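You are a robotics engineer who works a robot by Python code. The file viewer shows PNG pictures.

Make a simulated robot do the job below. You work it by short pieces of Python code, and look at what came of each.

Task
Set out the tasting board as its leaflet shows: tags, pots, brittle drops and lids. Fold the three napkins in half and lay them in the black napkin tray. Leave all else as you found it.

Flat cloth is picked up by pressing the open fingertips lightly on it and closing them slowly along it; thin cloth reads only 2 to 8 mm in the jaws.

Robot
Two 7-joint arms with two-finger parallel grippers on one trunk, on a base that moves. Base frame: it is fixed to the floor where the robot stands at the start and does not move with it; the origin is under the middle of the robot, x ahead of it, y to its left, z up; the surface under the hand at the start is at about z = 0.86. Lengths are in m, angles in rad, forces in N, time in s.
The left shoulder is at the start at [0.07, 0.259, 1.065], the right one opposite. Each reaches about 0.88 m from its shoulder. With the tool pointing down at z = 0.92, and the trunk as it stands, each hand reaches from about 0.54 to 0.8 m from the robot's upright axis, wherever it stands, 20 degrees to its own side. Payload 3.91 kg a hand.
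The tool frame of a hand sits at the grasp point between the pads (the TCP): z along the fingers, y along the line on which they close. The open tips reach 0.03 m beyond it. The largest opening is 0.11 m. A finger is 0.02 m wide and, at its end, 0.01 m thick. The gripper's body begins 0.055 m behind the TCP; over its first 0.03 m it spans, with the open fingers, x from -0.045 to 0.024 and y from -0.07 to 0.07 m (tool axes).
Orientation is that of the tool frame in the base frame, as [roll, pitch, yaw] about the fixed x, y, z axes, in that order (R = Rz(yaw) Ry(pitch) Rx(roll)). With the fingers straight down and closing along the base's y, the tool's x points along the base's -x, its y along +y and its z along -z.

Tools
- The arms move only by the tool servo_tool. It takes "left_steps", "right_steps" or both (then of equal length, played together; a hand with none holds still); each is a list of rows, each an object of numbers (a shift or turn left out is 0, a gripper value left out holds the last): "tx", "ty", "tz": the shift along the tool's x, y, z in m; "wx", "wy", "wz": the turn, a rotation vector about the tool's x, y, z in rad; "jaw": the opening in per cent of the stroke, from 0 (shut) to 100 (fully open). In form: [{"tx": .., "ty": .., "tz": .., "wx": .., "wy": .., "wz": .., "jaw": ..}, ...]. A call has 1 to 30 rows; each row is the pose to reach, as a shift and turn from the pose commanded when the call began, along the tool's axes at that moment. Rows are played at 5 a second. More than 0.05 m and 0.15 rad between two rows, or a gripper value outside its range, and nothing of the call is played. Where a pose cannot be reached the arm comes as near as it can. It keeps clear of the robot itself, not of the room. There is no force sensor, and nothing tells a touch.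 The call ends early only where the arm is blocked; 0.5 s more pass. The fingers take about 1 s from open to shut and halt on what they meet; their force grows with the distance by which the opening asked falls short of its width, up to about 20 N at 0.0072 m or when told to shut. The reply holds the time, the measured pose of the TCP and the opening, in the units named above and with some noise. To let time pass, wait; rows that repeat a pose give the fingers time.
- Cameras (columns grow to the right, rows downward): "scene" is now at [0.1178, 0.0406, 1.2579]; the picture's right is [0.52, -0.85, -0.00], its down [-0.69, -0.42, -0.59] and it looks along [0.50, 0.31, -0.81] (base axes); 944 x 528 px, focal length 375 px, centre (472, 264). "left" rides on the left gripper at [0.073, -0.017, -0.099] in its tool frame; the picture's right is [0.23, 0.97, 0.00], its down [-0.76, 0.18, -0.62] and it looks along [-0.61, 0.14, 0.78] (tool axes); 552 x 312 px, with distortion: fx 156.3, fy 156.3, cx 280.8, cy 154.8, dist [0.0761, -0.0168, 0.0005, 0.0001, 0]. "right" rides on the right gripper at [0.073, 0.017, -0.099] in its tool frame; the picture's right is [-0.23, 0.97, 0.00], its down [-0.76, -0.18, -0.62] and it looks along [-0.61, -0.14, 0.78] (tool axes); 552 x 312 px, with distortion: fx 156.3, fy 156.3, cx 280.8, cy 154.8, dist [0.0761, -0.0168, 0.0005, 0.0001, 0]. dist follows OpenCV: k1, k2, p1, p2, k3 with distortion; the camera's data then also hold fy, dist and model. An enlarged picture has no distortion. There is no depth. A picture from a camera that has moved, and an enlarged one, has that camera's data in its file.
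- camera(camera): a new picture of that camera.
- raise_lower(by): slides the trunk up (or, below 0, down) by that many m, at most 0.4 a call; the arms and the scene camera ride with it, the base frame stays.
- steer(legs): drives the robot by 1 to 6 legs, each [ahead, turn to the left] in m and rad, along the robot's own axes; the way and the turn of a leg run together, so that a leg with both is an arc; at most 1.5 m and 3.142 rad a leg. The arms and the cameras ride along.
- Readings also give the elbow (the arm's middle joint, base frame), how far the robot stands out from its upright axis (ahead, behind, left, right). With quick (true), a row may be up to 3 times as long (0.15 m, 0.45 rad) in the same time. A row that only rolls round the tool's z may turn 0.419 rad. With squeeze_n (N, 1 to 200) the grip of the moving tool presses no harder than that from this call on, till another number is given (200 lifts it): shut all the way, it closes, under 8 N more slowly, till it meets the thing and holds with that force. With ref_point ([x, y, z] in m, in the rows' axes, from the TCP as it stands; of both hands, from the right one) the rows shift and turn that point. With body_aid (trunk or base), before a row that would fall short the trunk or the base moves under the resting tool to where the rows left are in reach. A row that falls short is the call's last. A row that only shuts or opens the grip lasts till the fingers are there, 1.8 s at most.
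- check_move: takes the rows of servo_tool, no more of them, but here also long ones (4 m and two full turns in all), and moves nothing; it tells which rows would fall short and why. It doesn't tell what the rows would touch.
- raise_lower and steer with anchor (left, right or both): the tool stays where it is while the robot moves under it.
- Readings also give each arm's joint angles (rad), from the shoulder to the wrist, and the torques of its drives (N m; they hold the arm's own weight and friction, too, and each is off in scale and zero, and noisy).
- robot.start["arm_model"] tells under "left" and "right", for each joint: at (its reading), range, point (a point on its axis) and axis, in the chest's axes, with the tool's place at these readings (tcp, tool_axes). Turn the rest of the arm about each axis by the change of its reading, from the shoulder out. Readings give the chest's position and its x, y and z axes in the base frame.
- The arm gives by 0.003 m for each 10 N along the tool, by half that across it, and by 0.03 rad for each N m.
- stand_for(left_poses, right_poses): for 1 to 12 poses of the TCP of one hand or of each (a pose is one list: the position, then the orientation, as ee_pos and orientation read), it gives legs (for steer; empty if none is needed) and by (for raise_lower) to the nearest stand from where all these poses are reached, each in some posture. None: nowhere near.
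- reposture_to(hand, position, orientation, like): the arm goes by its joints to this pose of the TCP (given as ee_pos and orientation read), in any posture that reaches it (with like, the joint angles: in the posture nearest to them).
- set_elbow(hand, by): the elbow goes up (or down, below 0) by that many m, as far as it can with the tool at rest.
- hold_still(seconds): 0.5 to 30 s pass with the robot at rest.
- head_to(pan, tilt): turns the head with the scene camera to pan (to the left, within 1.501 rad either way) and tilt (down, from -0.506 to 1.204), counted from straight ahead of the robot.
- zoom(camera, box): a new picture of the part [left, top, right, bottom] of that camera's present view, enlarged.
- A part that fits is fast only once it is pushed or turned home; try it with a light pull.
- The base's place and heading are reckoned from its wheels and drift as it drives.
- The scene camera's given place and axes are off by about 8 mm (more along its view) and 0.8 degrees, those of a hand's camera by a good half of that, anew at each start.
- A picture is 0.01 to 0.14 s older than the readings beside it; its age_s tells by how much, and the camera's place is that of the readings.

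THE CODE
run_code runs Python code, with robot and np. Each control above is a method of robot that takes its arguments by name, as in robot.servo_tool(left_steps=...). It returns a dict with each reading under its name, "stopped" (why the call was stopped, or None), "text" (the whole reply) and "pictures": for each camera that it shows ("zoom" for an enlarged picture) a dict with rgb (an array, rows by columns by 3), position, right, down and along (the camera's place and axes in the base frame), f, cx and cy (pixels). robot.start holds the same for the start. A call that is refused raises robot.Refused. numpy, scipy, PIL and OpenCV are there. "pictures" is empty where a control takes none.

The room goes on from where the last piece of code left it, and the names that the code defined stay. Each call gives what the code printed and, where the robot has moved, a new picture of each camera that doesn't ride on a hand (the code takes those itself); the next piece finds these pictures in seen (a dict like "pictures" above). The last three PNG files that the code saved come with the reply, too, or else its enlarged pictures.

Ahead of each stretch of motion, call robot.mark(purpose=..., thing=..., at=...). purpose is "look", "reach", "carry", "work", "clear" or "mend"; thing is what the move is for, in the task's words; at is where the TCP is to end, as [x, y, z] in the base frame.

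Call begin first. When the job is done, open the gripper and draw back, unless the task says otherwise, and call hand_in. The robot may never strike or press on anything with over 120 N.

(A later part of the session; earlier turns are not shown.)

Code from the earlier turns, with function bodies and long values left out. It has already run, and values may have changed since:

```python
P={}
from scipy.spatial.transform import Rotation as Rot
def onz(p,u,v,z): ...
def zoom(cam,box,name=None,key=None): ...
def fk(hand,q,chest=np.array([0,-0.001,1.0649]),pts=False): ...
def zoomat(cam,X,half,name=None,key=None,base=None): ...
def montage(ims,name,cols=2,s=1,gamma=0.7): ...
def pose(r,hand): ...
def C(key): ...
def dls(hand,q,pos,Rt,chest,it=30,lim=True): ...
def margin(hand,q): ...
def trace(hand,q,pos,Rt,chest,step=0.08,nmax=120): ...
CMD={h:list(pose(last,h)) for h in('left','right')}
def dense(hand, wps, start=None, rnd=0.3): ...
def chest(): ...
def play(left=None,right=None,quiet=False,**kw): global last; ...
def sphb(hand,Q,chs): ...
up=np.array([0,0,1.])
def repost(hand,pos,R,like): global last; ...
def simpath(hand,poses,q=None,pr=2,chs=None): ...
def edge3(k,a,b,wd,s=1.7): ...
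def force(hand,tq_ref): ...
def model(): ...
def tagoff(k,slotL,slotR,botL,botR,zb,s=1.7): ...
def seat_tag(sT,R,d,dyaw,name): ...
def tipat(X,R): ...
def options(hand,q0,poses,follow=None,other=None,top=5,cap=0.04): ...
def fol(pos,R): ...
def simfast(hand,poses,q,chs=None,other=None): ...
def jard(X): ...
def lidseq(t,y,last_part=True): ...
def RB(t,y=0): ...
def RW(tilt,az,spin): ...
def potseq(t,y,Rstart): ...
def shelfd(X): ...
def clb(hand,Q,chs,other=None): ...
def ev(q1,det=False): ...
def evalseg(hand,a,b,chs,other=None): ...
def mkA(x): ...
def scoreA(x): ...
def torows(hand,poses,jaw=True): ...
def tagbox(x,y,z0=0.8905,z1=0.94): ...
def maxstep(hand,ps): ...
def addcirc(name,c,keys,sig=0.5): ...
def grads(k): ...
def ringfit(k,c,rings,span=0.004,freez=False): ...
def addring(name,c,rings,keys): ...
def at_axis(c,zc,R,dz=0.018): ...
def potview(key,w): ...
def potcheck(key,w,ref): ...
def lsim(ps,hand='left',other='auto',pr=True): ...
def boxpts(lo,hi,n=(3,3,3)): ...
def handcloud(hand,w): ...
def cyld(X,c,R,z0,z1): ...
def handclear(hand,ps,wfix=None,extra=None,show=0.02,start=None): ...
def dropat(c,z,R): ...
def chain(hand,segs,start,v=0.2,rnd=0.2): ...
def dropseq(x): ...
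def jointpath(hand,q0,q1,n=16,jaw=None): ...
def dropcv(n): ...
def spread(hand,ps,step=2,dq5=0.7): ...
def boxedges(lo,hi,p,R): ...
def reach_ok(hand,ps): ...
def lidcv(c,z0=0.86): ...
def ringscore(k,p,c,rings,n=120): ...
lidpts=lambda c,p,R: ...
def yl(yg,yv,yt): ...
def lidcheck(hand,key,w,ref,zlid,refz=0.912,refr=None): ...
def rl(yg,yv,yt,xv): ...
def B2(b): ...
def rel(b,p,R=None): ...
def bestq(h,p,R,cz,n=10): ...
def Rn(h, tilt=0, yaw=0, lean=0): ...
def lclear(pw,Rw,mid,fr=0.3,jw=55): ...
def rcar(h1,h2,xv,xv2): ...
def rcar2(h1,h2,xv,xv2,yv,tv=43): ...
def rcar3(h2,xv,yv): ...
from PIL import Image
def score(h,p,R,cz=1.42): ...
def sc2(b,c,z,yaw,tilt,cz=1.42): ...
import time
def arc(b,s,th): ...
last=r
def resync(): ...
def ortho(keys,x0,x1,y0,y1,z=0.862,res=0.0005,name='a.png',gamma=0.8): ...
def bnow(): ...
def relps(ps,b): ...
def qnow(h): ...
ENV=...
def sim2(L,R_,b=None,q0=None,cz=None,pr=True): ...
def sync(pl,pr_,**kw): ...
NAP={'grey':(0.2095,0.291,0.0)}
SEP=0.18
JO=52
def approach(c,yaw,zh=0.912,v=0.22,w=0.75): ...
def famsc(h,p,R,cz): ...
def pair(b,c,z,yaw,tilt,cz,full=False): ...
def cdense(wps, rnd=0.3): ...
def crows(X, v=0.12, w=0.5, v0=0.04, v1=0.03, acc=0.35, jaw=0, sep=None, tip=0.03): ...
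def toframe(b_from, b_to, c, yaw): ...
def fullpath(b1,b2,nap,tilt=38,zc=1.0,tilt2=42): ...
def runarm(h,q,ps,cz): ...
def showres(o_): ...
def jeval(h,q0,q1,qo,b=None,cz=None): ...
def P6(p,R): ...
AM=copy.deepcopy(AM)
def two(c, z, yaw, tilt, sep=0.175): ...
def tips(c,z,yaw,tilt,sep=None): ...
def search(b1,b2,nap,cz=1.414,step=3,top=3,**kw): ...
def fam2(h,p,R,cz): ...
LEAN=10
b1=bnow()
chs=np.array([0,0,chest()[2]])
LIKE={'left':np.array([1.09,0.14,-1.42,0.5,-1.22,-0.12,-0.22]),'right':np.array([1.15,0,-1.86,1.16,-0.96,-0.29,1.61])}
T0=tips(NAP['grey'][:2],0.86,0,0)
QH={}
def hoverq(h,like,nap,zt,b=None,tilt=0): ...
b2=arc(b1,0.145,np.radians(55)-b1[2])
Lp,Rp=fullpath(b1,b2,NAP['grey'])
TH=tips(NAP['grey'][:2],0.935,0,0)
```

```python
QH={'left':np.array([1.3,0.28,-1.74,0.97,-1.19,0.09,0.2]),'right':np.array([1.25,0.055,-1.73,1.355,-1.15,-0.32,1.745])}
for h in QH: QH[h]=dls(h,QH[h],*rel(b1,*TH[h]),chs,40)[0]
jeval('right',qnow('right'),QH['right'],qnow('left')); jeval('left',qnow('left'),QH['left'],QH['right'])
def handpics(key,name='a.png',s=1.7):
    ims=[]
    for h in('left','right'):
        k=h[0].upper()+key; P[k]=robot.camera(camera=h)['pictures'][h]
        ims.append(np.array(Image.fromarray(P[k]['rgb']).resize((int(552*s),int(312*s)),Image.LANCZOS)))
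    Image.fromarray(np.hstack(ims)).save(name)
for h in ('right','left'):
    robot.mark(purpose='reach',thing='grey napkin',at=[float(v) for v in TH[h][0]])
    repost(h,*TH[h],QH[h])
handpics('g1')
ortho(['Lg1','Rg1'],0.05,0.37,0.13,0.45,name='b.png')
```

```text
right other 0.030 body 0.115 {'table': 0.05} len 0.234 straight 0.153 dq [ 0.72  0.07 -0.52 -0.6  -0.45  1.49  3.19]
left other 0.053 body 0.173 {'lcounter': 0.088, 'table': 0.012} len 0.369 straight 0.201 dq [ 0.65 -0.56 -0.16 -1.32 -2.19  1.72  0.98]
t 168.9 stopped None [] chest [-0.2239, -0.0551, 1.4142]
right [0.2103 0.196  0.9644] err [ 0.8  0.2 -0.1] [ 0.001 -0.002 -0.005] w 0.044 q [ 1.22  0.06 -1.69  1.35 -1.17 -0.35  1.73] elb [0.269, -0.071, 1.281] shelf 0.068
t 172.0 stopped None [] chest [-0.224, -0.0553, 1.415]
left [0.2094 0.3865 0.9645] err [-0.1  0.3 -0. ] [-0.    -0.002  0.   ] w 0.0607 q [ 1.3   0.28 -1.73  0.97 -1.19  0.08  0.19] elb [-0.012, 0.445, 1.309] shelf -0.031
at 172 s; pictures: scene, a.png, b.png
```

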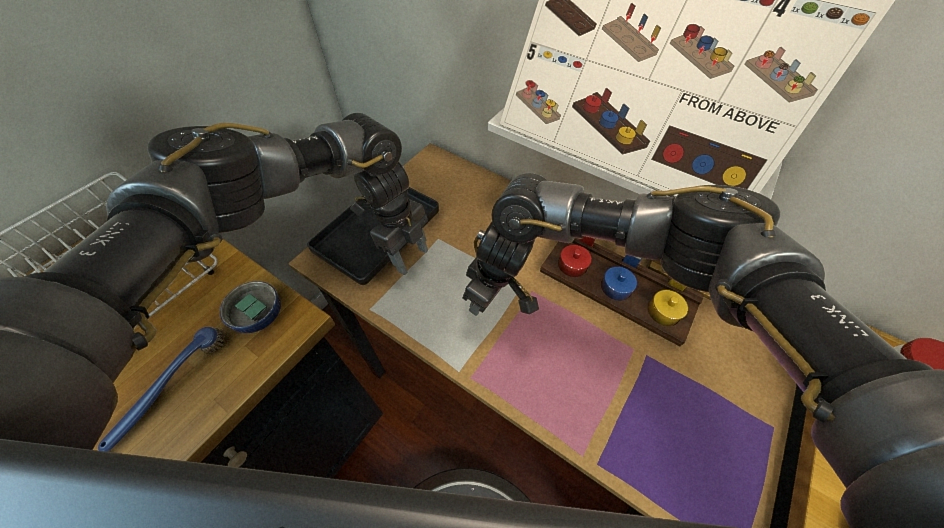

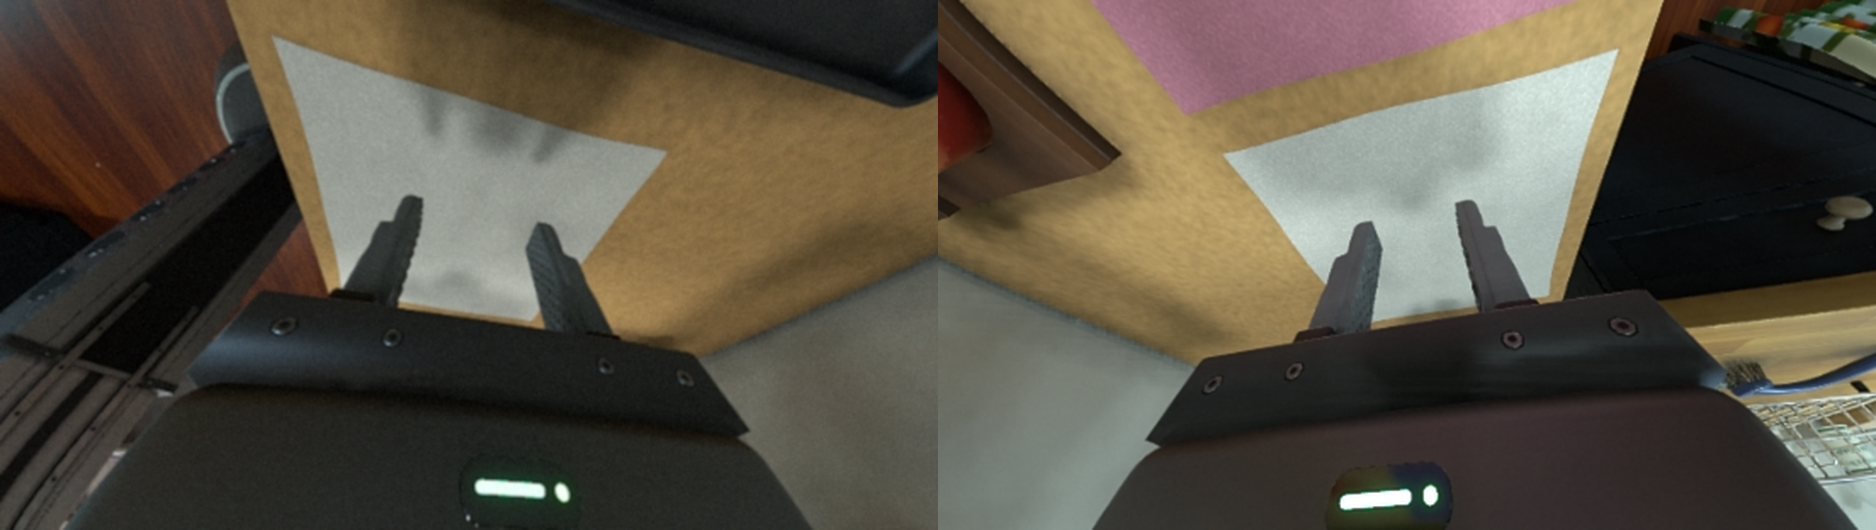

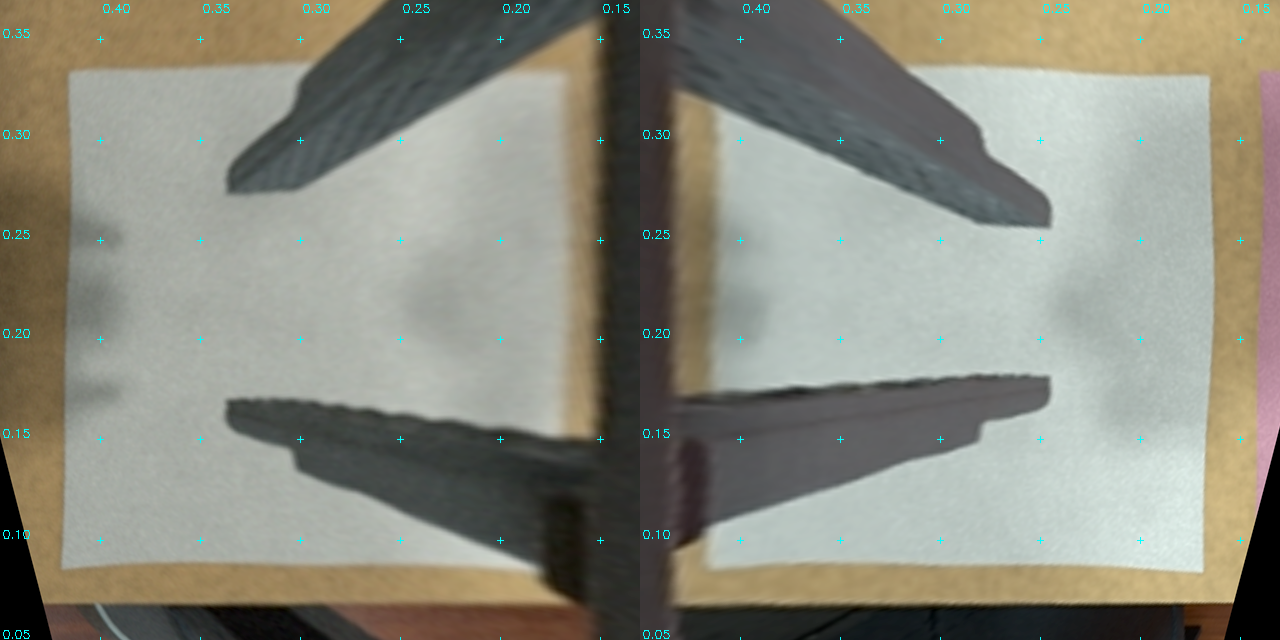

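```python
def status(r,hands):
    print('t',r['time_s'],'stopped',r['stopped'],'chest',r['chest position'])
    if r['stopped'] or 'short' in r['text'] or 'out of reach' in r['text']: print(r['text'][:600])
    for h in hands:
        p,R=pose(r,h); print(' ',h,np.round(p,4),'err',np.round((p-CMD[h][0])*1000,1),np.round(Rot.from_matrix(R@CMD[h][1].T).as_rotvec(),3),'w',r[h+'_gripper_width'],'q',np.round(r[h+'_joint angles'],2),'elb',r[h+'_elbow'])
def reach2(L,R_):
    st=int(np.ceil(len(L)/30))
    msg=robot.check_move(left_steps=torows('left',L[::-1][::st][::-1],False),right_steps=torows('right',R_[::-1][::st][::-1],False))['text']
    if 'every row' not in msg: print(msg)
    return 'every row' in msg
NAP['grey']=(0.210,0.291,-0.3)
def down(nap,z,jo=JO):
    Ta=tips(nap[:2],z+0.012,nap[2],0); Tb=tips(nap[:2],z,nap[2],0)
    return sync(*[dense(h,[(*Ta[h],jo),(*Tb[h],jo)],rnd=0) for h in('left','right')],v=0.1,v1=0.012)
L_,R_=down(NAP['grey'],0.862); sim2(L_,R_); assert reach2(L_,R_)
TQ={h:np.array(last[h+'_joint torques']) for h in('left','right')}
robot.mark(purpose='reach',thing='grey napkin',at=[float(v) for v in L_[-1][0]])
play(left=L_,right=R_)
for h in TQ: print(h,force(h,TQ[h]))
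handpics('g2')
```

```text
left ok 5 m 0.27(j5) body 0.280 {} jump 0.08 [ 1.18  0.15 -1.83  0.65 -1.07  0.18  0.05]
right ok 5 m 0.22(j2) body 0.239 {} jump 0.05 [ 1.11  0.01 -1.77  1.15 -1.01 -0.34  1.56]
   arms apart 0.116
t 173.9 stopped None chest [-0.2245, -0.0559, 1.415]
  left [0.21   0.3864 0.8922] err [-0.5  0.2  0.7] [-0.    -0.001 -0.003] w 0.0551 q [ 1.18  0.15 -1.82  0.65 -1.08  0.18  0.04] elb [0.004, 0.398, 1.265]
  right [0.2093 0.196  0.8923] err [-0.2  0.2  0.8] [-0.001 -0.     0.002] w 0.0573 q [ 1.1   0.01 -1.75  1.15 -1.02 -0.35  1.55] elb [0.244, -0.067, 1.24]
left [ 0.169  -0.2454  1.9619]
right [ 0.6534 -0.7821  3.3057]
at 174 s; pictures: scene, a.png
```

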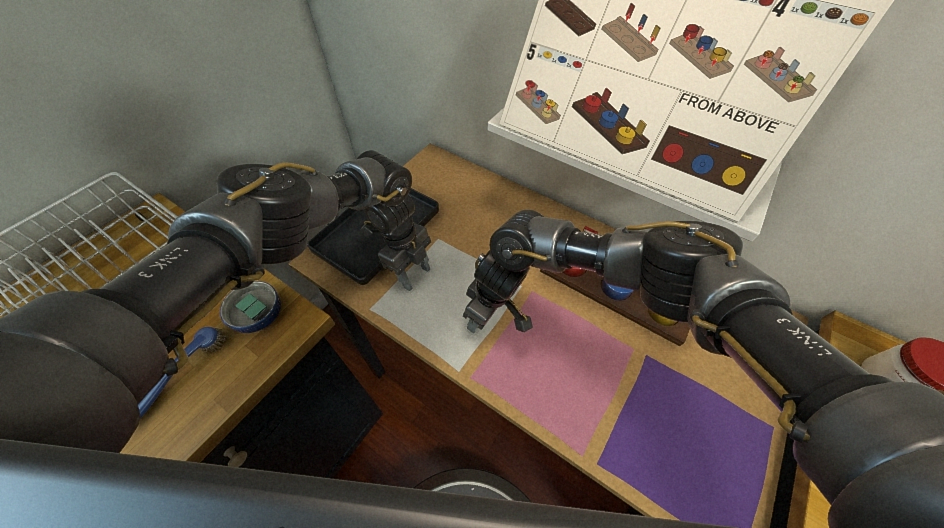

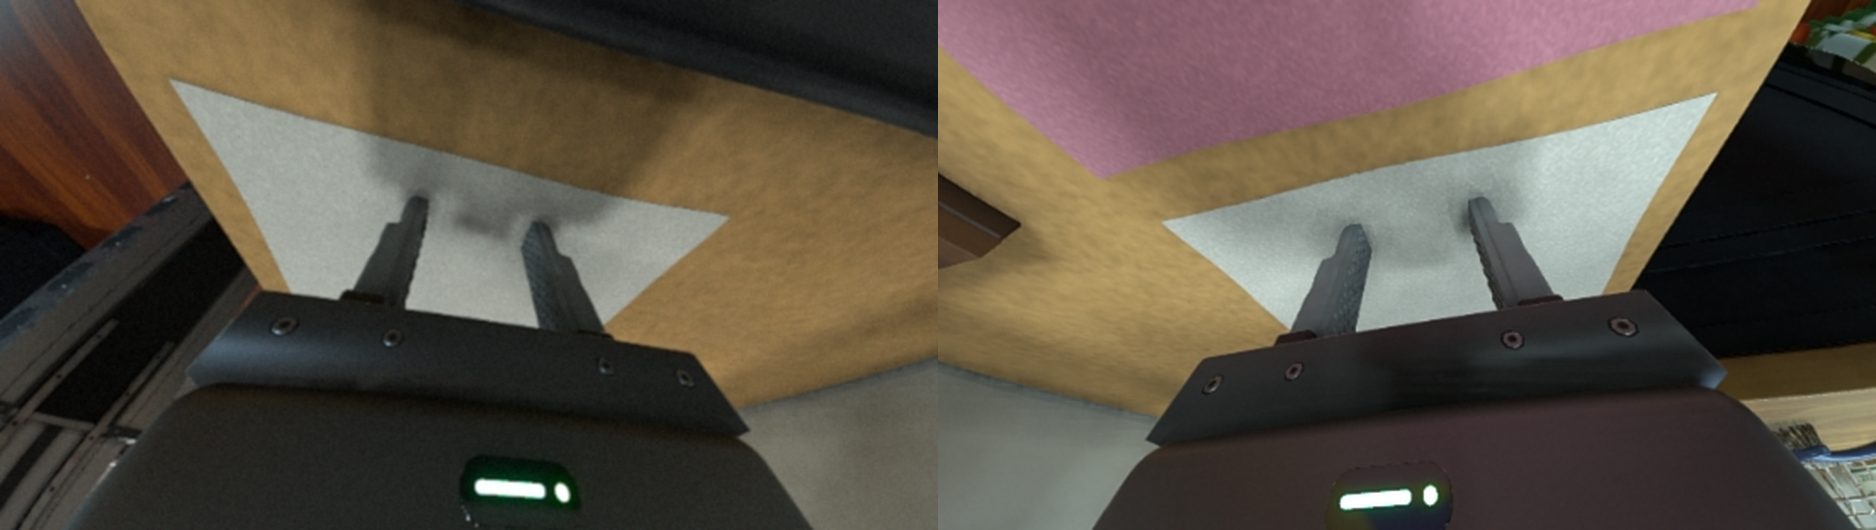

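```python
Tb=tips(NAP['grey'][:2],0.861,NAP['grey'][2],0)
js=list(np.linspace(JO,0,11))
rows={h:[(*Tb[h],j) for j in js] for h in Tb}
robot.mark(purpose='work',thing='grey napkin',at=[float(v) for v in Tb['left'][0]])
play(left=rows['left'],right=rows['right'])
for h in TQ: print(h,force(h,TQ[h]))
handpics('g3')
zoom('scene',[340,200,580,400],'b.png','sg3')
```

```text
t 178.5 stopped None chest [-0.2247, -0.0563, 1.415]
  left [0.2111 0.3859 0.8921] err [ 0.6 -0.3  1.6] [-0.003  0.    -0.002] w 0.0019 q [ 1.18  0.14 -1.82  0.63 -1.08  0.19  0.03] elb [0.005, 0.395, 1.265]
  right [0.2089 0.1963 0.8924] err [-0.6  0.5  1.9] [ 0.003 -0.004  0.002] w 0.0078 q [ 1.1   0.01 -1.75  1.15 -1.02 -0.36  1.55] elb [0.244, -0.067, 1.239]
left [-0.0978 -1.7384  4.3738]
right [0.0359 0.4636 5.5075]
at 179 s; pictures: scene, a.png, b.png
```

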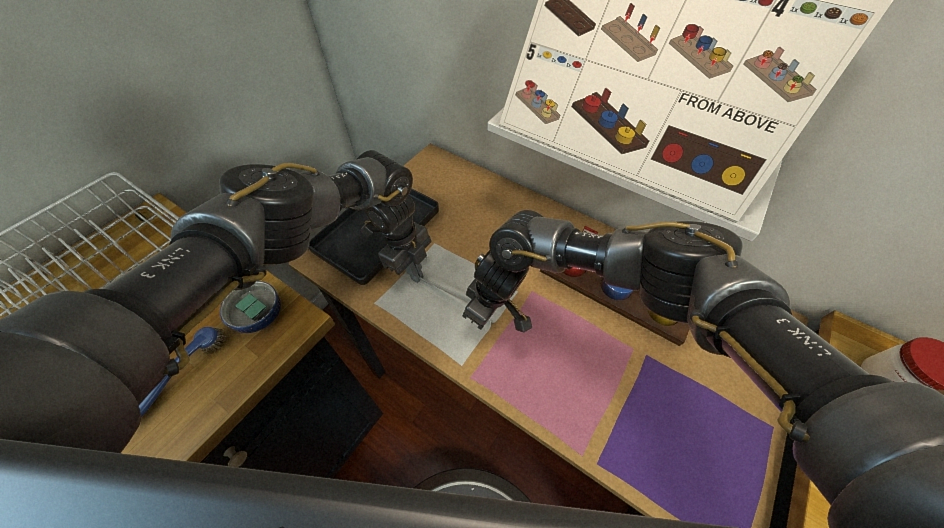

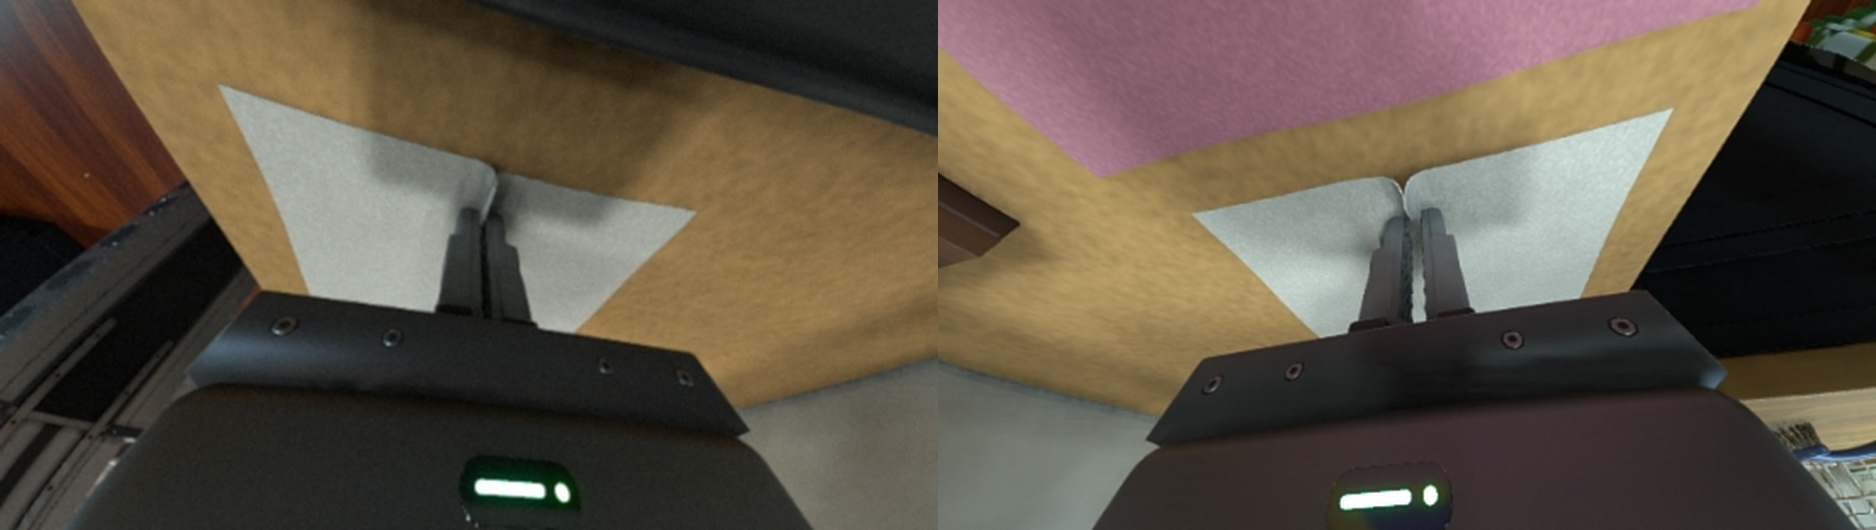

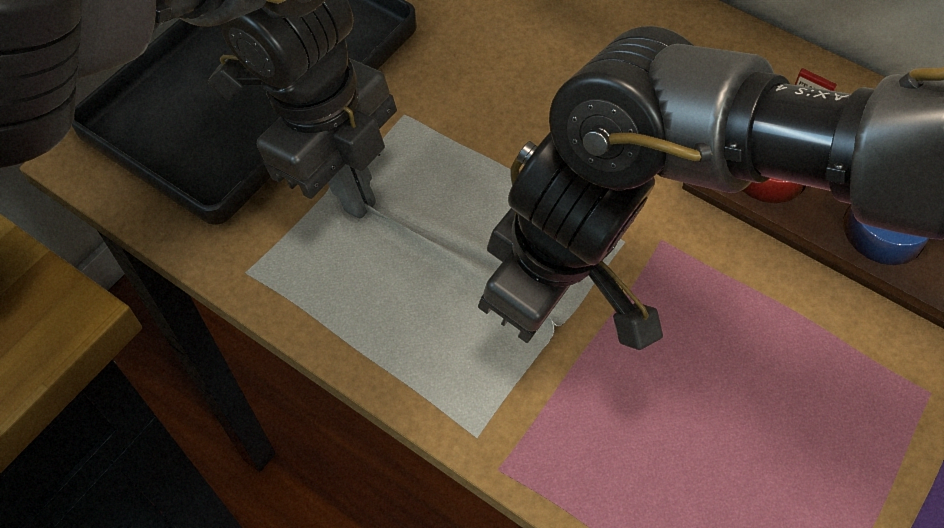

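```python
ortho(['sg3','Lg3','Rg3'],0.07,0.35,0.14,0.44,name='a.png')
Tn=tips(NAP['grey'][:2],0.87,0,0)
zoomat('left',Tn['left'][0]-0.022*up+[0,0.012,0],50,key='Lg3z'); zoomat('right',Tn['right'][0]-0.022*up-[0,0.012,0],50,key='Rg3z')
montage([P['Lg3z']['rgb'],P['Rg3z']['rgb']],'b.png',s=1.6,gamma=0.9)
```

```text
at 179 s; pictures: a.png, b.png
```

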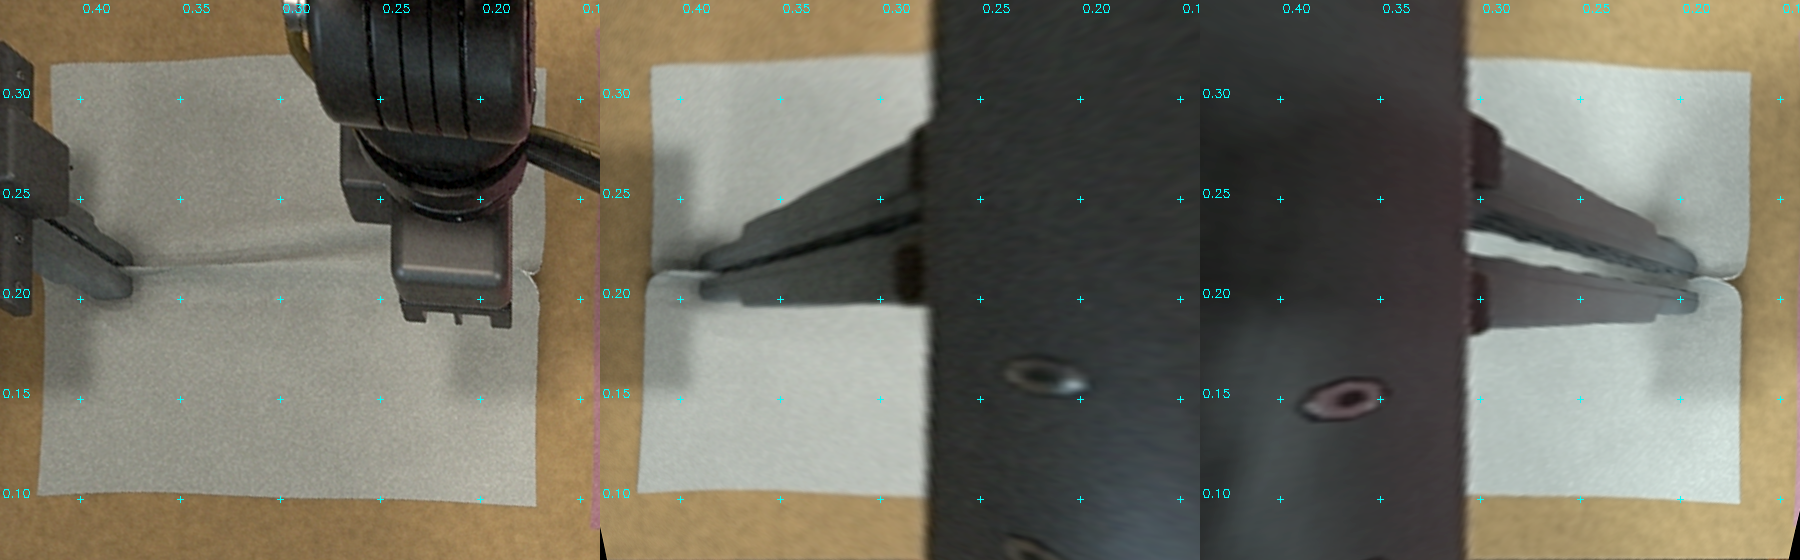

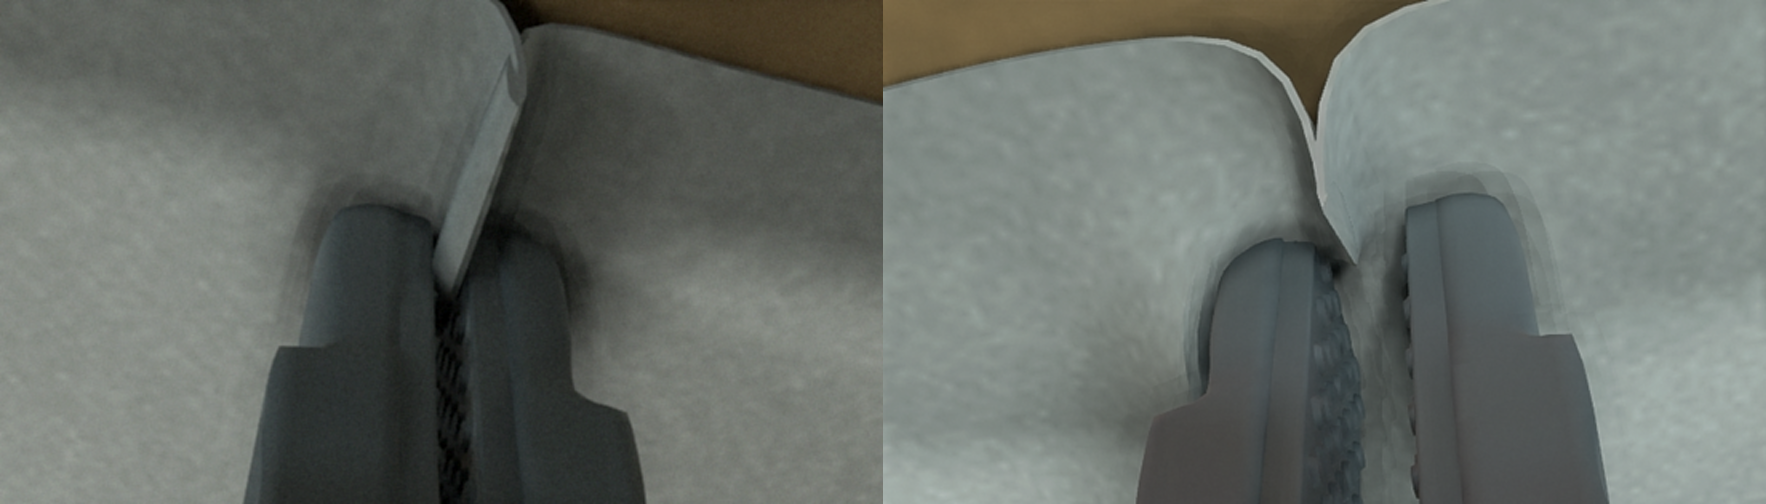

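```python
def liftrows(nap,zc=1.008,tilt=25,dyaw=0,dxy=(0,0)):
    c0=np.array([nap[0],nap[1],0.861]); c1=np.array([nap[0]+dxy[0],nap[1]+dxy[1],zc])
    return crows(cdense([(c0,nap[2],0),(c0+[0,0,0.05],nap[2],3),(c0+[0,0,0.105],nap[2]+dyaw*0.3,tilt*0.6),(c1,nap[2]+dyaw,tilt)],rnd=0.4),v=0.11,w=0.45,v0=0.02,acc=0.12),(c1,nap[2]+dyaw,tilt)
def sweep(ba,s,th,Q,cz=None):
    cz=chest()[2] if cz is None else cz; out={}
    for h in Q:
        X,r=sphb(h,Q[h][None],np.array([0,0,cz]))[2:]
        for f in np.linspace(0,1,12):
            t,Rb=B2(arc(ba,s*f,th*f)); Xw=X@Rb.T+t
            for k,fn in ENV.items(): out[h[0]+k]=min(out.get(h[0]+k,9),round(float((fn(Xw)-r).min()),3))
    return {k:v for k,v in out.items() if v<0.1}
b1=bnow()
for tl,dy in ((15,0),(25,0),(25,15),(30,25)):
    (L1,R1),(c1,y1,t1)=liftrows(NAP['grey'],tilt=tl,dyaw=dy); print('== tilt',tl,'dyaw',dy)
    o,inf=sim2(L1,R1); Q1={h:o[h][-1] for h in o}
    s2,th2=0.145,np.radians(55)-b1[2]; b2=arc(b1,s2,th2); print('   sweep',sweep(b1,s2,th2,Q1))
    c2,y2=toframe(b1,b2,c1,y1); print('   after',np.round(c2,3),round(y2,1))
    L2,R2=crows(cdense([(c2,y2,t1),([0.272,0.63,1.005],90,35),([0.272,0.63,0.97],90,36),([0.272,0.52,0.872],90,42)]),v=0.12)
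    sim2(L2,R2,b=b2,q0=Q1)
```

```text
== tilt 15 dyaw 0
left ok 11 m 0.34(j5) body 0.279 {} jump 0.12 [ 1.32  0.54 -1.58  1.47 -1.1  -0.13  0.33]
right ok 11 m 0.03(j5) body 0.238 {} jump 0.07 [ 1.34 -0.02 -1.68  1.57 -1.44 -0.55  2.07]
   arms apart 0.115
   sweep {'llcounter': 0.088, 'lrack': 0.054, 'lbowl': 0.019, 'rshelf': 0.087}
   after [0.118 0.544 1.008] 26.0
left ok 21 m 0.14(j2) body 0.218 {'lcounter': 0.059, 'rack': 0.051, 'bowl': 0.019} jump 0.11 [ 0.97 -0.07 -1.76  1.11 -1.01 -1.21  1.57]
right ok 21 m 0.03(j5) body 0.246 {'shelf': -0.054} jump 0.19 [ 1.09  0.38 -1.93  1.02 -0.15  0.04 -0.02]
   arms apart 0.116
== tilt 25 dyaw 0
left ok 11 m 0.35(j2) body 0.279 {} jump 0.16 [ 1.25  0.65 -1.55  1.62 -0.92 -0.25  0.28]
right ok 11 m 0.00(j5) body 0.225 {} jump 0.10 [ 1.4  -0.13 -1.86  1.61 -1.47 -0.63  2.26]
   arms apart 0.115
   sweep {'llcounter': 0.078, 'lrack': 0.044, 'lbowl': 0.016}
   after [0.118 0.544 1.008] 26.0
left ok 20 m 0.15(j2) body 0.218 {'lcounter': 0.059, 'rack': 0.044, 'bowl': 0.016} jump 0.13 [ 0.95 -0.06 -1.73  1.12 -0.98 -1.24  1.52]
right ok 20 m 0.00(j5) body 0.225 {'shelf': -0.057} jump 0.23 [ 1.16  0.35 -2.12  1.02 -0.04  0.05  0.12]
   arms apart 0.116
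== tilt 25 dyaw 15
left ok 12 m 0.35(j2) body 0.279 {} jump 0.16 [ 1.22  0.69 -1.53  1.78 -0.97 -0.47  0.61]
right ok 12 m 0.14(j5) body 0.238 {} jump 0.07 [ 1.36  0.02 -1.77  1.65 -1.33 -0.69  1.81]
   arms apart 0.115
   sweep {'llcounter': 0.078, 'lrack': 0.058, 'lbowl': 0.006, 'rshelf': 0.077}
   after [0.118 0.544 1.008] 41.0
left ok 18 m 0.14(j2) body 0.218 {'lcounter': 0.059, 'rack': 0.058, 'bowl': 0.006} jump 0.13 [ 0.97 -0.07 -1.76  1.11 -1.   -1.22  1.55]
right ok 18 m 0.14(j5) body 0.247 {'shelf': -0.056} jump 0.24 [ 1.11  0.37 -1.97  1.02 -0.13  0.04  0.  ]
   arms apart 0.116
== tilt 30 dyaw 25
left ok 14 m 0.35(j2) body 0.278 {} jump 0.18 [ 1.17  0.71 -1.54  1.92 -0.95 -0.71  0.8 ]
right ok 14 m 0.20(j5) body 0.238 {} jump 0.07 [ 1.37  0.08 -1.82  1.7  -1.16 -0.76  1.55]
   arms apart 0.115
   sweep {'llcounter': 0.073, 'lrack': 0.08, 'lbowl': 0.001, 'rshelf': 0.061}
   after [0.118 0.544 1.008] 51.0
left ok 18 m 0.14(j2) body 0.218 {'lcounter': 0.059, 'bowl': 0.001} jump 0.11 [ 0.97 -0.07 -1.76  1.11 -1.   -1.22  1.55]
right ok 18 m 0.29(j2) body 0.250 {'shelf': -0.058} jump 0.22 [ 1.12  0.37 -2.01  1.02 -0.11  0.05  0.03]
   arms apart 0.116
at 179 s; pictures: none, as the robot has not moved
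```

```python
cs=C('sg3'); P['sg3full']=seen['scene']; cs=C('sg3full')
print('bowl',[np.round(onz(cs,u,v,0.94)[:2],3).tolist() for u,v in ((222,303),(279,303),(250,282),(250,326))])
print('shelf corner',np.round(onz(cs,488,122,1.19),3),'knob',np.round(onz(cs,235,456,0.75),3),'counter corner',np.round(onz(cs,332,320,0.9),3))
ENV['bowl']=lambda X:cyld(X,np.array([-0.065,0.56]),0.065,0.9,0.95)
def envmin(X,r,b):
    t,Rb=B2(b); Xw=X@Rb.T+t
    return min(float((f(Xw)-r).min()) for f in ENV.values())
def laypath(tilt=36,tilt2=42,cx=0.272):
    return crows(cdense([([cx,0.632,1.005],90,tilt),([cx,0.632,0.97],90,tilt),([cx,0.52,0.872],90,tilt2)]),v=0.15)
def traybest(b2,cz=1.414,**kw):
    L2,R2=laypath(**kw); out={}
    for h,ps in(('left',L2),('right',R2)):
        ps=relps(ps,b2); F=fam2(h,*ps[0][:2],cz); best=(-1,None)
        if F is not None:
            for q in F[::4]:
                if margin(h,q)<0.05: continue
                r_=runarm(h,q,ps,cz)
                if r_ is None: continue
                r_['env']=envmin(r_['X'],r_['r'],b2); s=min(r_['m'],r_['env']*4,r_['cb']*6)
                if s>best[0]: best=(s,r_)
        out[h]=best
    return out
res=[]; t0=time.time()
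for bx in (-0.22,-0.17,-0.12):
  for by in (0.0,0.05,0.10):
    for hd in (42,48,54,60):
        b2=(bx,by,np.radians(hd)); o_=traybest(b2); res.append((min(o_['left'][0],o_['right'][0]),bx,by,hd,o_))
res.sort(key=lambda x:-x[0])
for s,bx,by,hd,o_ in res[:12]:
    print('%.2f'%s,bx,by,hd)
    for h in o_:
        k=o_[h][1]
        if k: print('     ',h,'m %.2f env %.3f'%(k['m'],k['env']),np.round(k['Q'][0],2),np.round(k['Q'][-1],2))
print(time.time()-t0)
```

```text
bowl [[-0.095, 0.633], [-0.03, 0.538], [-0.031, 0.629], [-0.095, 0.543]]
shelf corner [0.415 0.332 1.19 ] knob [-0.293  0.472  0.75 ] counter corner [0.012 0.446 0.9  ]
0.08 -0.12 0.1 60
      left m 0.13 env 0.059 [ 0.71  0.02 -1.04  1.43 -0.22 -1.57  0.1 ] [ 0.71 -0.08 -1.64  1.23  0.01 -1.49  0.45]
      right m 0.12 env 0.020 [ 0.68 -0.09  0.38  1.08 -1.04 -1.25 -1.39] [ 0.34 -0.01  0.45  1.21 -1.06 -0.94 -1.55]
0.06 -0.17 0.1 54
      left m 0.10 env 0.059 [ 0.74  0.02 -1.02  1.35 -0.14 -1.57  0.08] [ 0.71 -0.11 -1.56  1.11  0.07 -1.47  0.39]
      right m 0.14 env 0.014 [ 0.84 -0.07  0.29  0.75 -0.81 -1.13 -1.64] [ 0.51  0.02  0.39  0.91 -0.95 -0.9  -1.73]
0.05 -0.12 0.1 54
      left m 0.24 env 0.059 [ 0.66  0.13 -0.98  1.55 -0.2  -1.63  0.11] [ 0.71  0.03 -1.61  1.33 -0.01 -1.56  0.52]
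      right m 0.05 env 0.017 [ 0.73 -0.16  0.28  0.96 -0.83 -1.22 -1.57] [ 0.41 -0.07  0.37  1.1  -0.96 -0.96 -1.68]
0.04 -0.12 0.05 60
      left m 0.17 env 0.059 [ 0.74  0.03 -0.97  1.33 -0.17 -1.48 -0.02] [ 0.71 -0.04 -1.57  1.17  0.11 -1.4   0.28]
      right m 0.12 env 0.010 [ 0.79 -0.09  0.29  0.87 -0.73 -1.16 -1.61] [ 0.44 -0.03  0.4   1.05 -0.88 -0.92 -1.7 ]
0.04 -0.17 0.05 54
      left m 0.14 env 0.059 [ 0.82  0.04 -0.94  1.21 -0.48 -1.45  0.32] [ 0.77 -0.07 -1.51  1.05 -0.17 -1.37  0.56]
      right m 0.09 env 0.010 [ 1.02 -0.12  0.37  0.38 -0.35 -1.   -2.08] [ 0.63 -0.05  0.45  0.72 -0.7  -0.91 -2.01]
0.01 -0.12 0.05 54
      left m 0.25 env 0.059 [ 0.8   0.12 -0.87  1.34 -1.01 -1.48  0.78] [ 0.8   0.04 -1.53  1.24 -0.58 -1.43  0.99]
      right m 0.05 env 0.003 [ 0.88 -0.16  0.19  0.65 -0.58 -1.06 -1.73] [ 0.52 -0.08  0.28  0.91 -0.78 -0.88 -1.78]
0.01 -0.17 0.05 60
      left m 0.01 env 0.059 [ 0.87 -0.09 -1.02  1.07 -0.38 -1.37  0.23] [ 0.77 -0.2  -1.54  0.91 -0.08 -1.29  0.43]
      right m 0.12 env 0.026 [ 0.87 -0.09  0.46  0.73 -0.49 -1.19 -1.98] [ 0.56 -0.06  0.68  0.91 -0.76 -1.05 -2.06]
-0.00 -0.12 0.0 60
      left m 0.19 env 0.059 [ 0.84  0.04 -0.93  1.16 -0.45 -1.34  0.19] [ 0.77 -0.02 -1.51  1.09 -0.09 -1.29  0.4 ]
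      right m 0.11 env -0.000 [ 0.98 -0.1   0.26  0.47 -0.43 -0.98 -1.86] [ 0.57 -0.05  0.36  0.84 -0.69 -0.86 -1.84]
-0.02 -0.12 0.1 48
      left m 0.29 env 0.059 [ 0.58  0.13 -0.67  1.6  -0.91 -1.72  0.61] [ 0.7   0.09 -1.44  1.38 -0.67 -1.61  1.09]
      right m 0.08 env -0.005 [ 0.86 -0.13 -0.03  0.7  -0.85 -0.97 -1.41] [ 0.5   0.01 -0.01  0.96 -0.9  -0.74 -1.5 ]
-0.03 -0.17 0.1 48
      left m 0.21 env 0.059 [ 0.69  0.12 -0.92  1.47 -0.29 -1.63  0.22] [ 0.71  0.   -1.51  1.22 -0.09 -1.54  0.58]
      right m 0.12 env -0.006 [ 1.01 -0.09  0.04  0.39 -0.73 -0.88 -1.63] [ 0.62  0.05  0.04  0.73 -0.9  -0.68 -1.61]
-0.17 -0.12 0.1 42
      left m 0.25 env 0.059 [ 0.48  0.23 -0.61  1.73 -0.71 -1.76  0.45] [ 0.64  0.2  -1.37  1.49 -0.58 -1.68  1.03]
      right m 0.04 env -0.042 [ 1.42 -0.16 -2.48  0.64 -0.09  0.45  0.56] [ 1.25  0.08 -2.52  0.95  0.18  0.12  0.37]
-1.00 -0.22 0.0 42
      left m 0.24 env 0.059 [ 1.11  0.21 -1.22  0.99 -1.05 -1.09  1.12] [ 0.93  0.03 -1.52  0.91 -0.7  -1.2   1.15]
5.832379341125488
at 179 s; pictures: none, as the robot has not moved
```

```python
def tips7(y,sep=None):
    sep=SEP if sep is None else sep; yaw=y[3]; u=np.array([-np.sin(np.radians(yaw)),np.cos(np.radians(yaw)),0]); out={}
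    for h,s,l in(('left',1,y[5]),('right',-1,y[6])):
        R=Rn(h,y[4],yaw,l); out[h]=(np.array(y[:3])+s*u*sep/2-0.03*R[:,2],R)
    return out
def cdense(wps,rnd=0.3):
    A=np.array([[*w[0],w[1],w[2],*(w[3] if len(w)>3 else (LEAN,LEAN))] for w in wps],float); n=len(A)-1; s=np.linspace(0,n,60*n+1)
    X=np.stack([np.interp(s,np.arange(n+1),A[:,i]) for i in range(7)],1)
    for k in range(1,n):
        if rnd<=0: break
        m=(s>k-rnd)&(s<k+rnd); t=((s[m]-(k-rnd))/(2*rnd))[:,None]
        X[m]=(1-t)**2*(A[k]+(A[k-1]-A[k])*rnd)+2*t*(1-t)*A[k]+t**2*(A[k]+(A[k+1]-A[k])*rnd)
    return X
def crows(X,v=0.12,w=0.5,v0=0.04,v1=0.03,acc=0.35,jaw=0,sep=None):
    sp=SEP if sep is None else sep
    dl=np.linalg.norm(np.diff(X[:,:3],axis=0),axis=1)+np.abs(np.radians(np.diff(X[:,3])))*sp/2*0.7; da=np.radians(np.linalg.norm(np.diff(X[:,3:7],axis=0),axis=1))
    e=np.maximum(dl,da*v/w)+1e-9; S=np.r_[0,np.cumsum(e)]; Sm=(S[1:]+S[:-1])/2
    vv=np.minimum(v,np.minimum(np.sqrt(v0**2+2*acc*Sm),np.sqrt(v1**2+2*acc*0.6*(S[-1]-Sm)))); T=np.r_[0,np.cumsum(e/vv)]
    n=max(1,int(np.ceil(T[-1]/0.2))); ts=np.linspace(0,T[-1],n+1)[1:]; Y=np.stack([np.interp(ts,T,X[:,i]) for i in range(7)],1)
    TT=[tips7(y,sp) for y in Y]
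    return [(*t['left'],jaw) for t in TT],[(*t['right'],jaw) for t in TT]
def laypath(tilt=36,tilt2=42,cx=0.268,ln=(10,10)):
    return crows(cdense([([cx,0.632,1.005],90,tilt,ln),([cx,0.632,0.97],90,tilt,ln),([cx,0.52,0.872],90,tilt2,ln)]),v=0.2)
def armbest(h,ps,b2,cz,top=1):
    ps=relps(ps,b2); F=fam2(h,*ps[0][:2],cz); out=[]
    if F is not None:
        for q in F[::4]:
            if margin(h,q)<0.05: continue
            r_=runarm(h,q,ps,cz)
            if r_ is None: continue
            r_['env']=envmin(r_['X'],r_['r'],b2); r_['s']=min(r_['m'],r_['env']*4,r_['cb']*6); out.append(r_)
    out.sort(key=lambda k:-k['s']); return out[:top]
def sh(k): return 's %.2f m %.2f env %.3f '%(k['s'],k['m'],k['env'])+str(np.round(k['Q'][0],2))+str(np.round(k['Q'][-1],2))
res=[]; t0=time.time()
for bx,by,hd in ((-0.17,0.05,54),(-0.12,0.05,60),(-0.15,0.1,57),(-0.12,0.1,62),(-0.12,0.05,66),(-0.2,0.1,54)):
  for cz in (1.414,1.33):
    for tl in ((22,28),(34,40)):
      for lr in (10,0,-10):
        b2=(bx,by,np.radians(hd)); R2=laypath(*tl,ln=(10,lr))[1]; k=armbest('right',R2,b2,cz)
        if k: res.append((k[0]['s'],bx,by,hd,cz,tl,lr,k[0]))
res.sort(key=lambda x:-x[0])
for r_ in res[:25]: print(r_[1:7],sh(r_[7]))
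print(time.time()-t0)
```

```text
(-0.12, 0.05, 66, 1.33, (34, 40), -10) s 0.21 m 0.21 env 0.055 [ 0.67  0.   -0.    1.42 -0.62 -1.46 -1.29][ 0.24  0.16 -0.05  1.67 -0.54 -1.13 -1.27]
(-0.2, 0.1, 54, 1.33, (34, 40), -10) s 0.20 m 0.20 env 0.051 [ 0.81 -0.01 -0.08  1.16 -0.77 -1.29 -1.25][ 0.41  0.16 -0.08  1.45 -0.72 -1.   -1.28]
(-0.12, 0.05, 66, 1.33, (22, 28), -10) s 0.19 m 0.19 env 0.047 [ 0.83 -0.02  0.03  1.19 -0.88 -1.62 -1.09][ 0.39  0.14 -0.02  1.56 -0.89 -1.36 -1.02]
(-0.15, 0.1, 57, 1.414, (34, 40), -10) s 0.19 m 0.21 env 0.047 [ 0.61 -0.   -0.18  1.25 -0.43 -1.2  -1.46][ 0.25  0.15 -0.18  1.4  -0.38 -0.85 -1.48]
(-0.12, 0.05, 66, 1.414, (22, 28), -10) s 0.19 m 0.22 env 0.047 [ 0.7   0.01 -0.15  1.14 -0.27 -1.42 -1.55][ 0.3   0.11 -0.12  1.4  -0.28 -1.15 -1.54]
(-0.2, 0.1, 54, 1.33, (22, 28), -10) s 0.19 m 0.19 env 0.048 [ 0.97 -0.02 -0.14  0.91 -0.87 -1.4  -1.15][ 0.54  0.16 -0.14  1.34 -0.92 -1.2  -1.1 ]
(-0.15, 0.1, 57, 1.33, (34, 40), -10) s 0.19 m 0.19 env 0.047 [ 0.73 -0.02 -0.07  1.34 -0.93 -1.38 -1.05][ 0.32  0.23 -0.2   1.62 -0.7  -1.04 -1.09]
(-0.12, 0.1, 62, 1.414, (22, 28), -10) s 0.18 m 0.20 env 0.046 [ 0.63 -0.01 -0.15  1.29 -0.45 -1.48 -1.43][ 0.24  0.15 -0.18  1.49 -0.41 -1.16 -1.41]
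(-0.12, 0.05, 66, 1.414, (34, 40), -10) s 0.18 m 0.18 env 0.058 [ 0.56 -0.03 -0.08  1.31 -0.11 -1.25 -1.73][ 0.19  0.01  0.06  1.45 -0.23 -0.92 -1.75]
(-0.12, 0.1, 62, 1.414, (34, 40), -10) s 0.17 m 0.17 env 0.059 [ 0.48 -0.04 -0.1   1.44 -0.22 -1.31 -1.67][ 0.12  0.03  0.02  1.54 -0.31 -0.93 -1.69]
(-0.2, 0.1, 54, 1.414, (34, 40), -10) s 0.17 m 0.27 env 0.043 [ 0.76  0.06 -0.27  1.02 -0.57 -1.04 -1.31][ 0.4   0.22 -0.29  1.21 -0.47 -0.74 -1.36]
(-0.2, 0.1, 54, 1.414, (22, 28), -10) s 0.17 m 0.17 env 0.055 [ 0.86 -0.04 -0.21  0.85 -0.4  -1.25 -1.56][ 0.46  0.1  -0.17  1.16 -0.45 -1.03 -1.55]
(-0.12, 0.05, 60, 1.414, (34, 40), -10) s 0.16 m 0.18 env 0.041 [ 0.66 -0.03 -0.25  1.15 -0.27 -1.17 -1.5 ][ 0.29  0.11 -0.25  1.34 -0.25 -0.86 -1.51]
(-0.17, 0.05, 54, 1.414, (34, 40), -10) s 0.16 m 0.16 env 0.040 [ 0.85 -0.05 -0.35  0.81 -0.39 -0.97 -1.41][ 0.48  0.13 -0.37  1.1  -0.35 -0.74 -1.41]
(-0.15, 0.1, 57, 1.33, (22, 28), -10) s 0.16 m 0.16 env 0.042 [ 0.9  -0.05 -0.06  1.07 -1.14 -1.53 -0.88][ 0.47  0.18 -0.17  1.5  -1.06 -1.25 -0.85]
(-0.12, 0.05, 66, 1.33, (34, 40), 0) s 0.16 m 0.16 env 0.044 [ 0.77 -0.05  0.3   1.26 -1.11 -1.45 -1.1 ][ 0.33  0.05  0.29  1.56 -1.05 -1.12 -1.18]
(-0.15, 0.1, 57, 1.414, (22, 28), -10) s 0.16 m 0.20 env 0.039 [ 0.76 -0.01 -0.23  1.07 -0.58 -1.35 -1.31][ 0.38  0.18 -0.3   1.33 -0.51 -1.07 -1.29]
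(-0.12, 0.05, 60, 1.33, (34, 40), -10) s 0.15 m 0.19 env 0.038 [ 0.77 -0.02 -0.18  1.26 -0.69 -1.35 -1.15][ 0.36  0.21 -0.29  1.57 -0.54 -1.07 -1.13]
(-0.12, 0.1, 62, 1.33, (34, 40), -10) s 0.15 m 0.15 env 0.053 [ 0.63 -0.06  0.08  1.51 -0.94 -1.52 -1.11][ 0.21  0.23 -0.12  1.76 -0.68 -1.11 -1.1 ]
(-0.2, 0.1, 54, 1.414, (22, 28), 0) s 0.14 m 0.14 env 0.040 [ 0.93 -0.07  0.03  0.67 -0.48 -1.25 -1.69][ 0.53  0.02  0.15  1.01 -0.65 -1.09 -1.7 ]
(-0.2, 0.1, 54, 1.33, (22, 28), 0) s 0.14 m 0.14 env 0.047 [ 1.01 -0.07  0.12  0.79 -0.82 -1.45 -1.4 ][ 0.59 -0.01  0.28  1.2  -1.05 -1.33 -1.38]
(-0.12, 0.05, 66, 1.414, (34, 40), 0) s 0.14 m 0.14 env 0.039 [ 0.62 -0.07  0.21  1.22 -0.52 -1.28 -1.63][ 0.27 -0.04  0.34  1.36 -0.64 -0.97 -1.7 ]
(-0.12, 0.05, 66, 1.414, (22, 28), 0) s 0.14 m 0.14 env 0.047 [ 0.73 -0.07  0.13  1.07 -0.31 -1.45 -1.74][ 0.35 -0.07  0.3   1.33 -0.46 -1.24 -1.82]
(-0.12, 0.05, 66, 1.33, (22, 28), 0) s 0.14 m 0.14 env 0.036 [ 0.92 -0.03  0.27  1.   -1.21 -1.59 -0.96][ 0.48  0.03  0.31  1.42 -1.31 -1.36 -0.96]
(-0.12, 0.05, 60, 1.414, (22, 28), -10) s 0.14 m 0.17 env 0.034 [ 0.82 -0.04 -0.29  0.94 -0.42 -1.3  -1.36][ 0.42  0.14 -0.35  1.27 -0.38 -1.08 -1.32]
6.518526554107666
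at 179 s; pictures: none, as the robot has not moved
```

```python
def liftrows(nap,zc=1.008,tilt=25,dyaw=0,dxy=(0,0),ln0=(10,10),ln=(10,10)):
    c0=np.array([nap[0],nap[1],0.861]); c1=np.array([nap[0]+dxy[0],nap[1]+dxy[1],zc]); lm=tuple(np.array(ln0)*0.7+np.array(ln)*0.3)
    return crows(cdense([(c0,nap[2],0,ln0),(c0+[0,0,0.05],nap[2],3,ln0),(c0+[0,0,0.105],nap[2]+dyaw*0.3,tilt*0.6,lm),(c1,nap[2]+dyaw,tilt,ln)],rnd=0.4),v=0.11,w=0.45,v0=0.02,acc=0.12),(c1,nap[2]+dyaw,tilt,ln)
def totray(st,b1,b2,tl=(32,38),ln=(10,0),cx=0.268,v=0.14):
    c2,y2=toframe(b1,b2,st[0],st[1])
    return crows(cdense([(c2,y2,st[2],st[3]),([cx,0.632,1.005],90,tl[0],ln),([cx,0.632,0.97],90,tl[0],ln),([cx,0.52,0.872],90,tl[1],ln)]),v=v)
b1=bnow(); cz=chest()[2]; res=[]; t0=time.time()
for tl,dy in ((25,10),(30,20),(35,20)):
    (L1,R1),st=liftrows(NAP['grey'],tilt=tl,dyaw=dy); o,inf=sim2(L1,R1,pr=False)
    if not inf['ok']: continue
    Fr=np.array(trace('right',o['right'][-1],*rel(b1,*R1[-1][:2]),np.array([0,0,cz]),step=0.12,nmax=80))
    print(tl,dy,'family',len(Fr),np.round(Fr[0],2),np.round(Fr[-1],2),'min q2 %.2f'%Fr[:,1].min())
    for s2,hd in ((0.13,58),(0.16,58),(0.16,63),(0.19,62),(0.13,63)):
        th2=np.radians(hd)-b1[2]; b2=arc(b1,s2,th2)
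        for ln in ((10,0),(15,-5)):
            L2,R2=totray(st,b1,b2,ln=ln,v=0.25); a=runarm('left',o['left'][-1],relps(L2,b2),cz)
            if a is None: continue
            a['env']=envmin(a['X'],a['r'],b2); a['s']=min(a['m'],a['env']*4)
            for q in Fr[::4]:
                if q[2]<-1.2: continue
                k=runarm('right',q,relps(R2,b2),cz)
                if k is None: continue
                k['env']=envmin(k['X'],k['r'],b2); k['s']=min(k['m'],k['env']*4)
                d=(np.linalg.norm(a['X'][:,:,None]-k['X'][:,None],axis=-1)-a['r'][None,:,None]-k['r'][None,None]).min()
                res.append((min(a['s'],k['s'],d*5),tl,dy,s2,hd,ln,np.round(b2,3),round(d,3),a,k))
res.sort(key=lambda x:-x[0])
for r_ in res[:8]: print(r_[:8]); print('    L',sh(r_[8])); print('    R',sh(r_[9]))
print(time.time()-t0)
```

```text
25 10 family 8 [ 1.68 -0.19 -2.26  1.71 -0.97 -0.44  2.19] [ 1.35 -0.02 -1.77  1.64 -1.41 -0.7   1.96] min q2 -0.19
30 20 family 12 [ 1.72 -0.21 -2.39  1.75 -0.8  -0.53  2.03] [ 1.21  0.07 -1.59  1.66 -1.43 -0.9   1.62] min q2 -0.21
35 20 family 10 [ 1.64 -0.18 -2.29  1.76 -0.97 -0.68  2.04] [ 1.2   0.05 -1.63  1.68 -1.45 -1.    1.68] min q2 -0.18
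0.5078117847442627
at 179 s; pictures: none, as the robot has not moved
```

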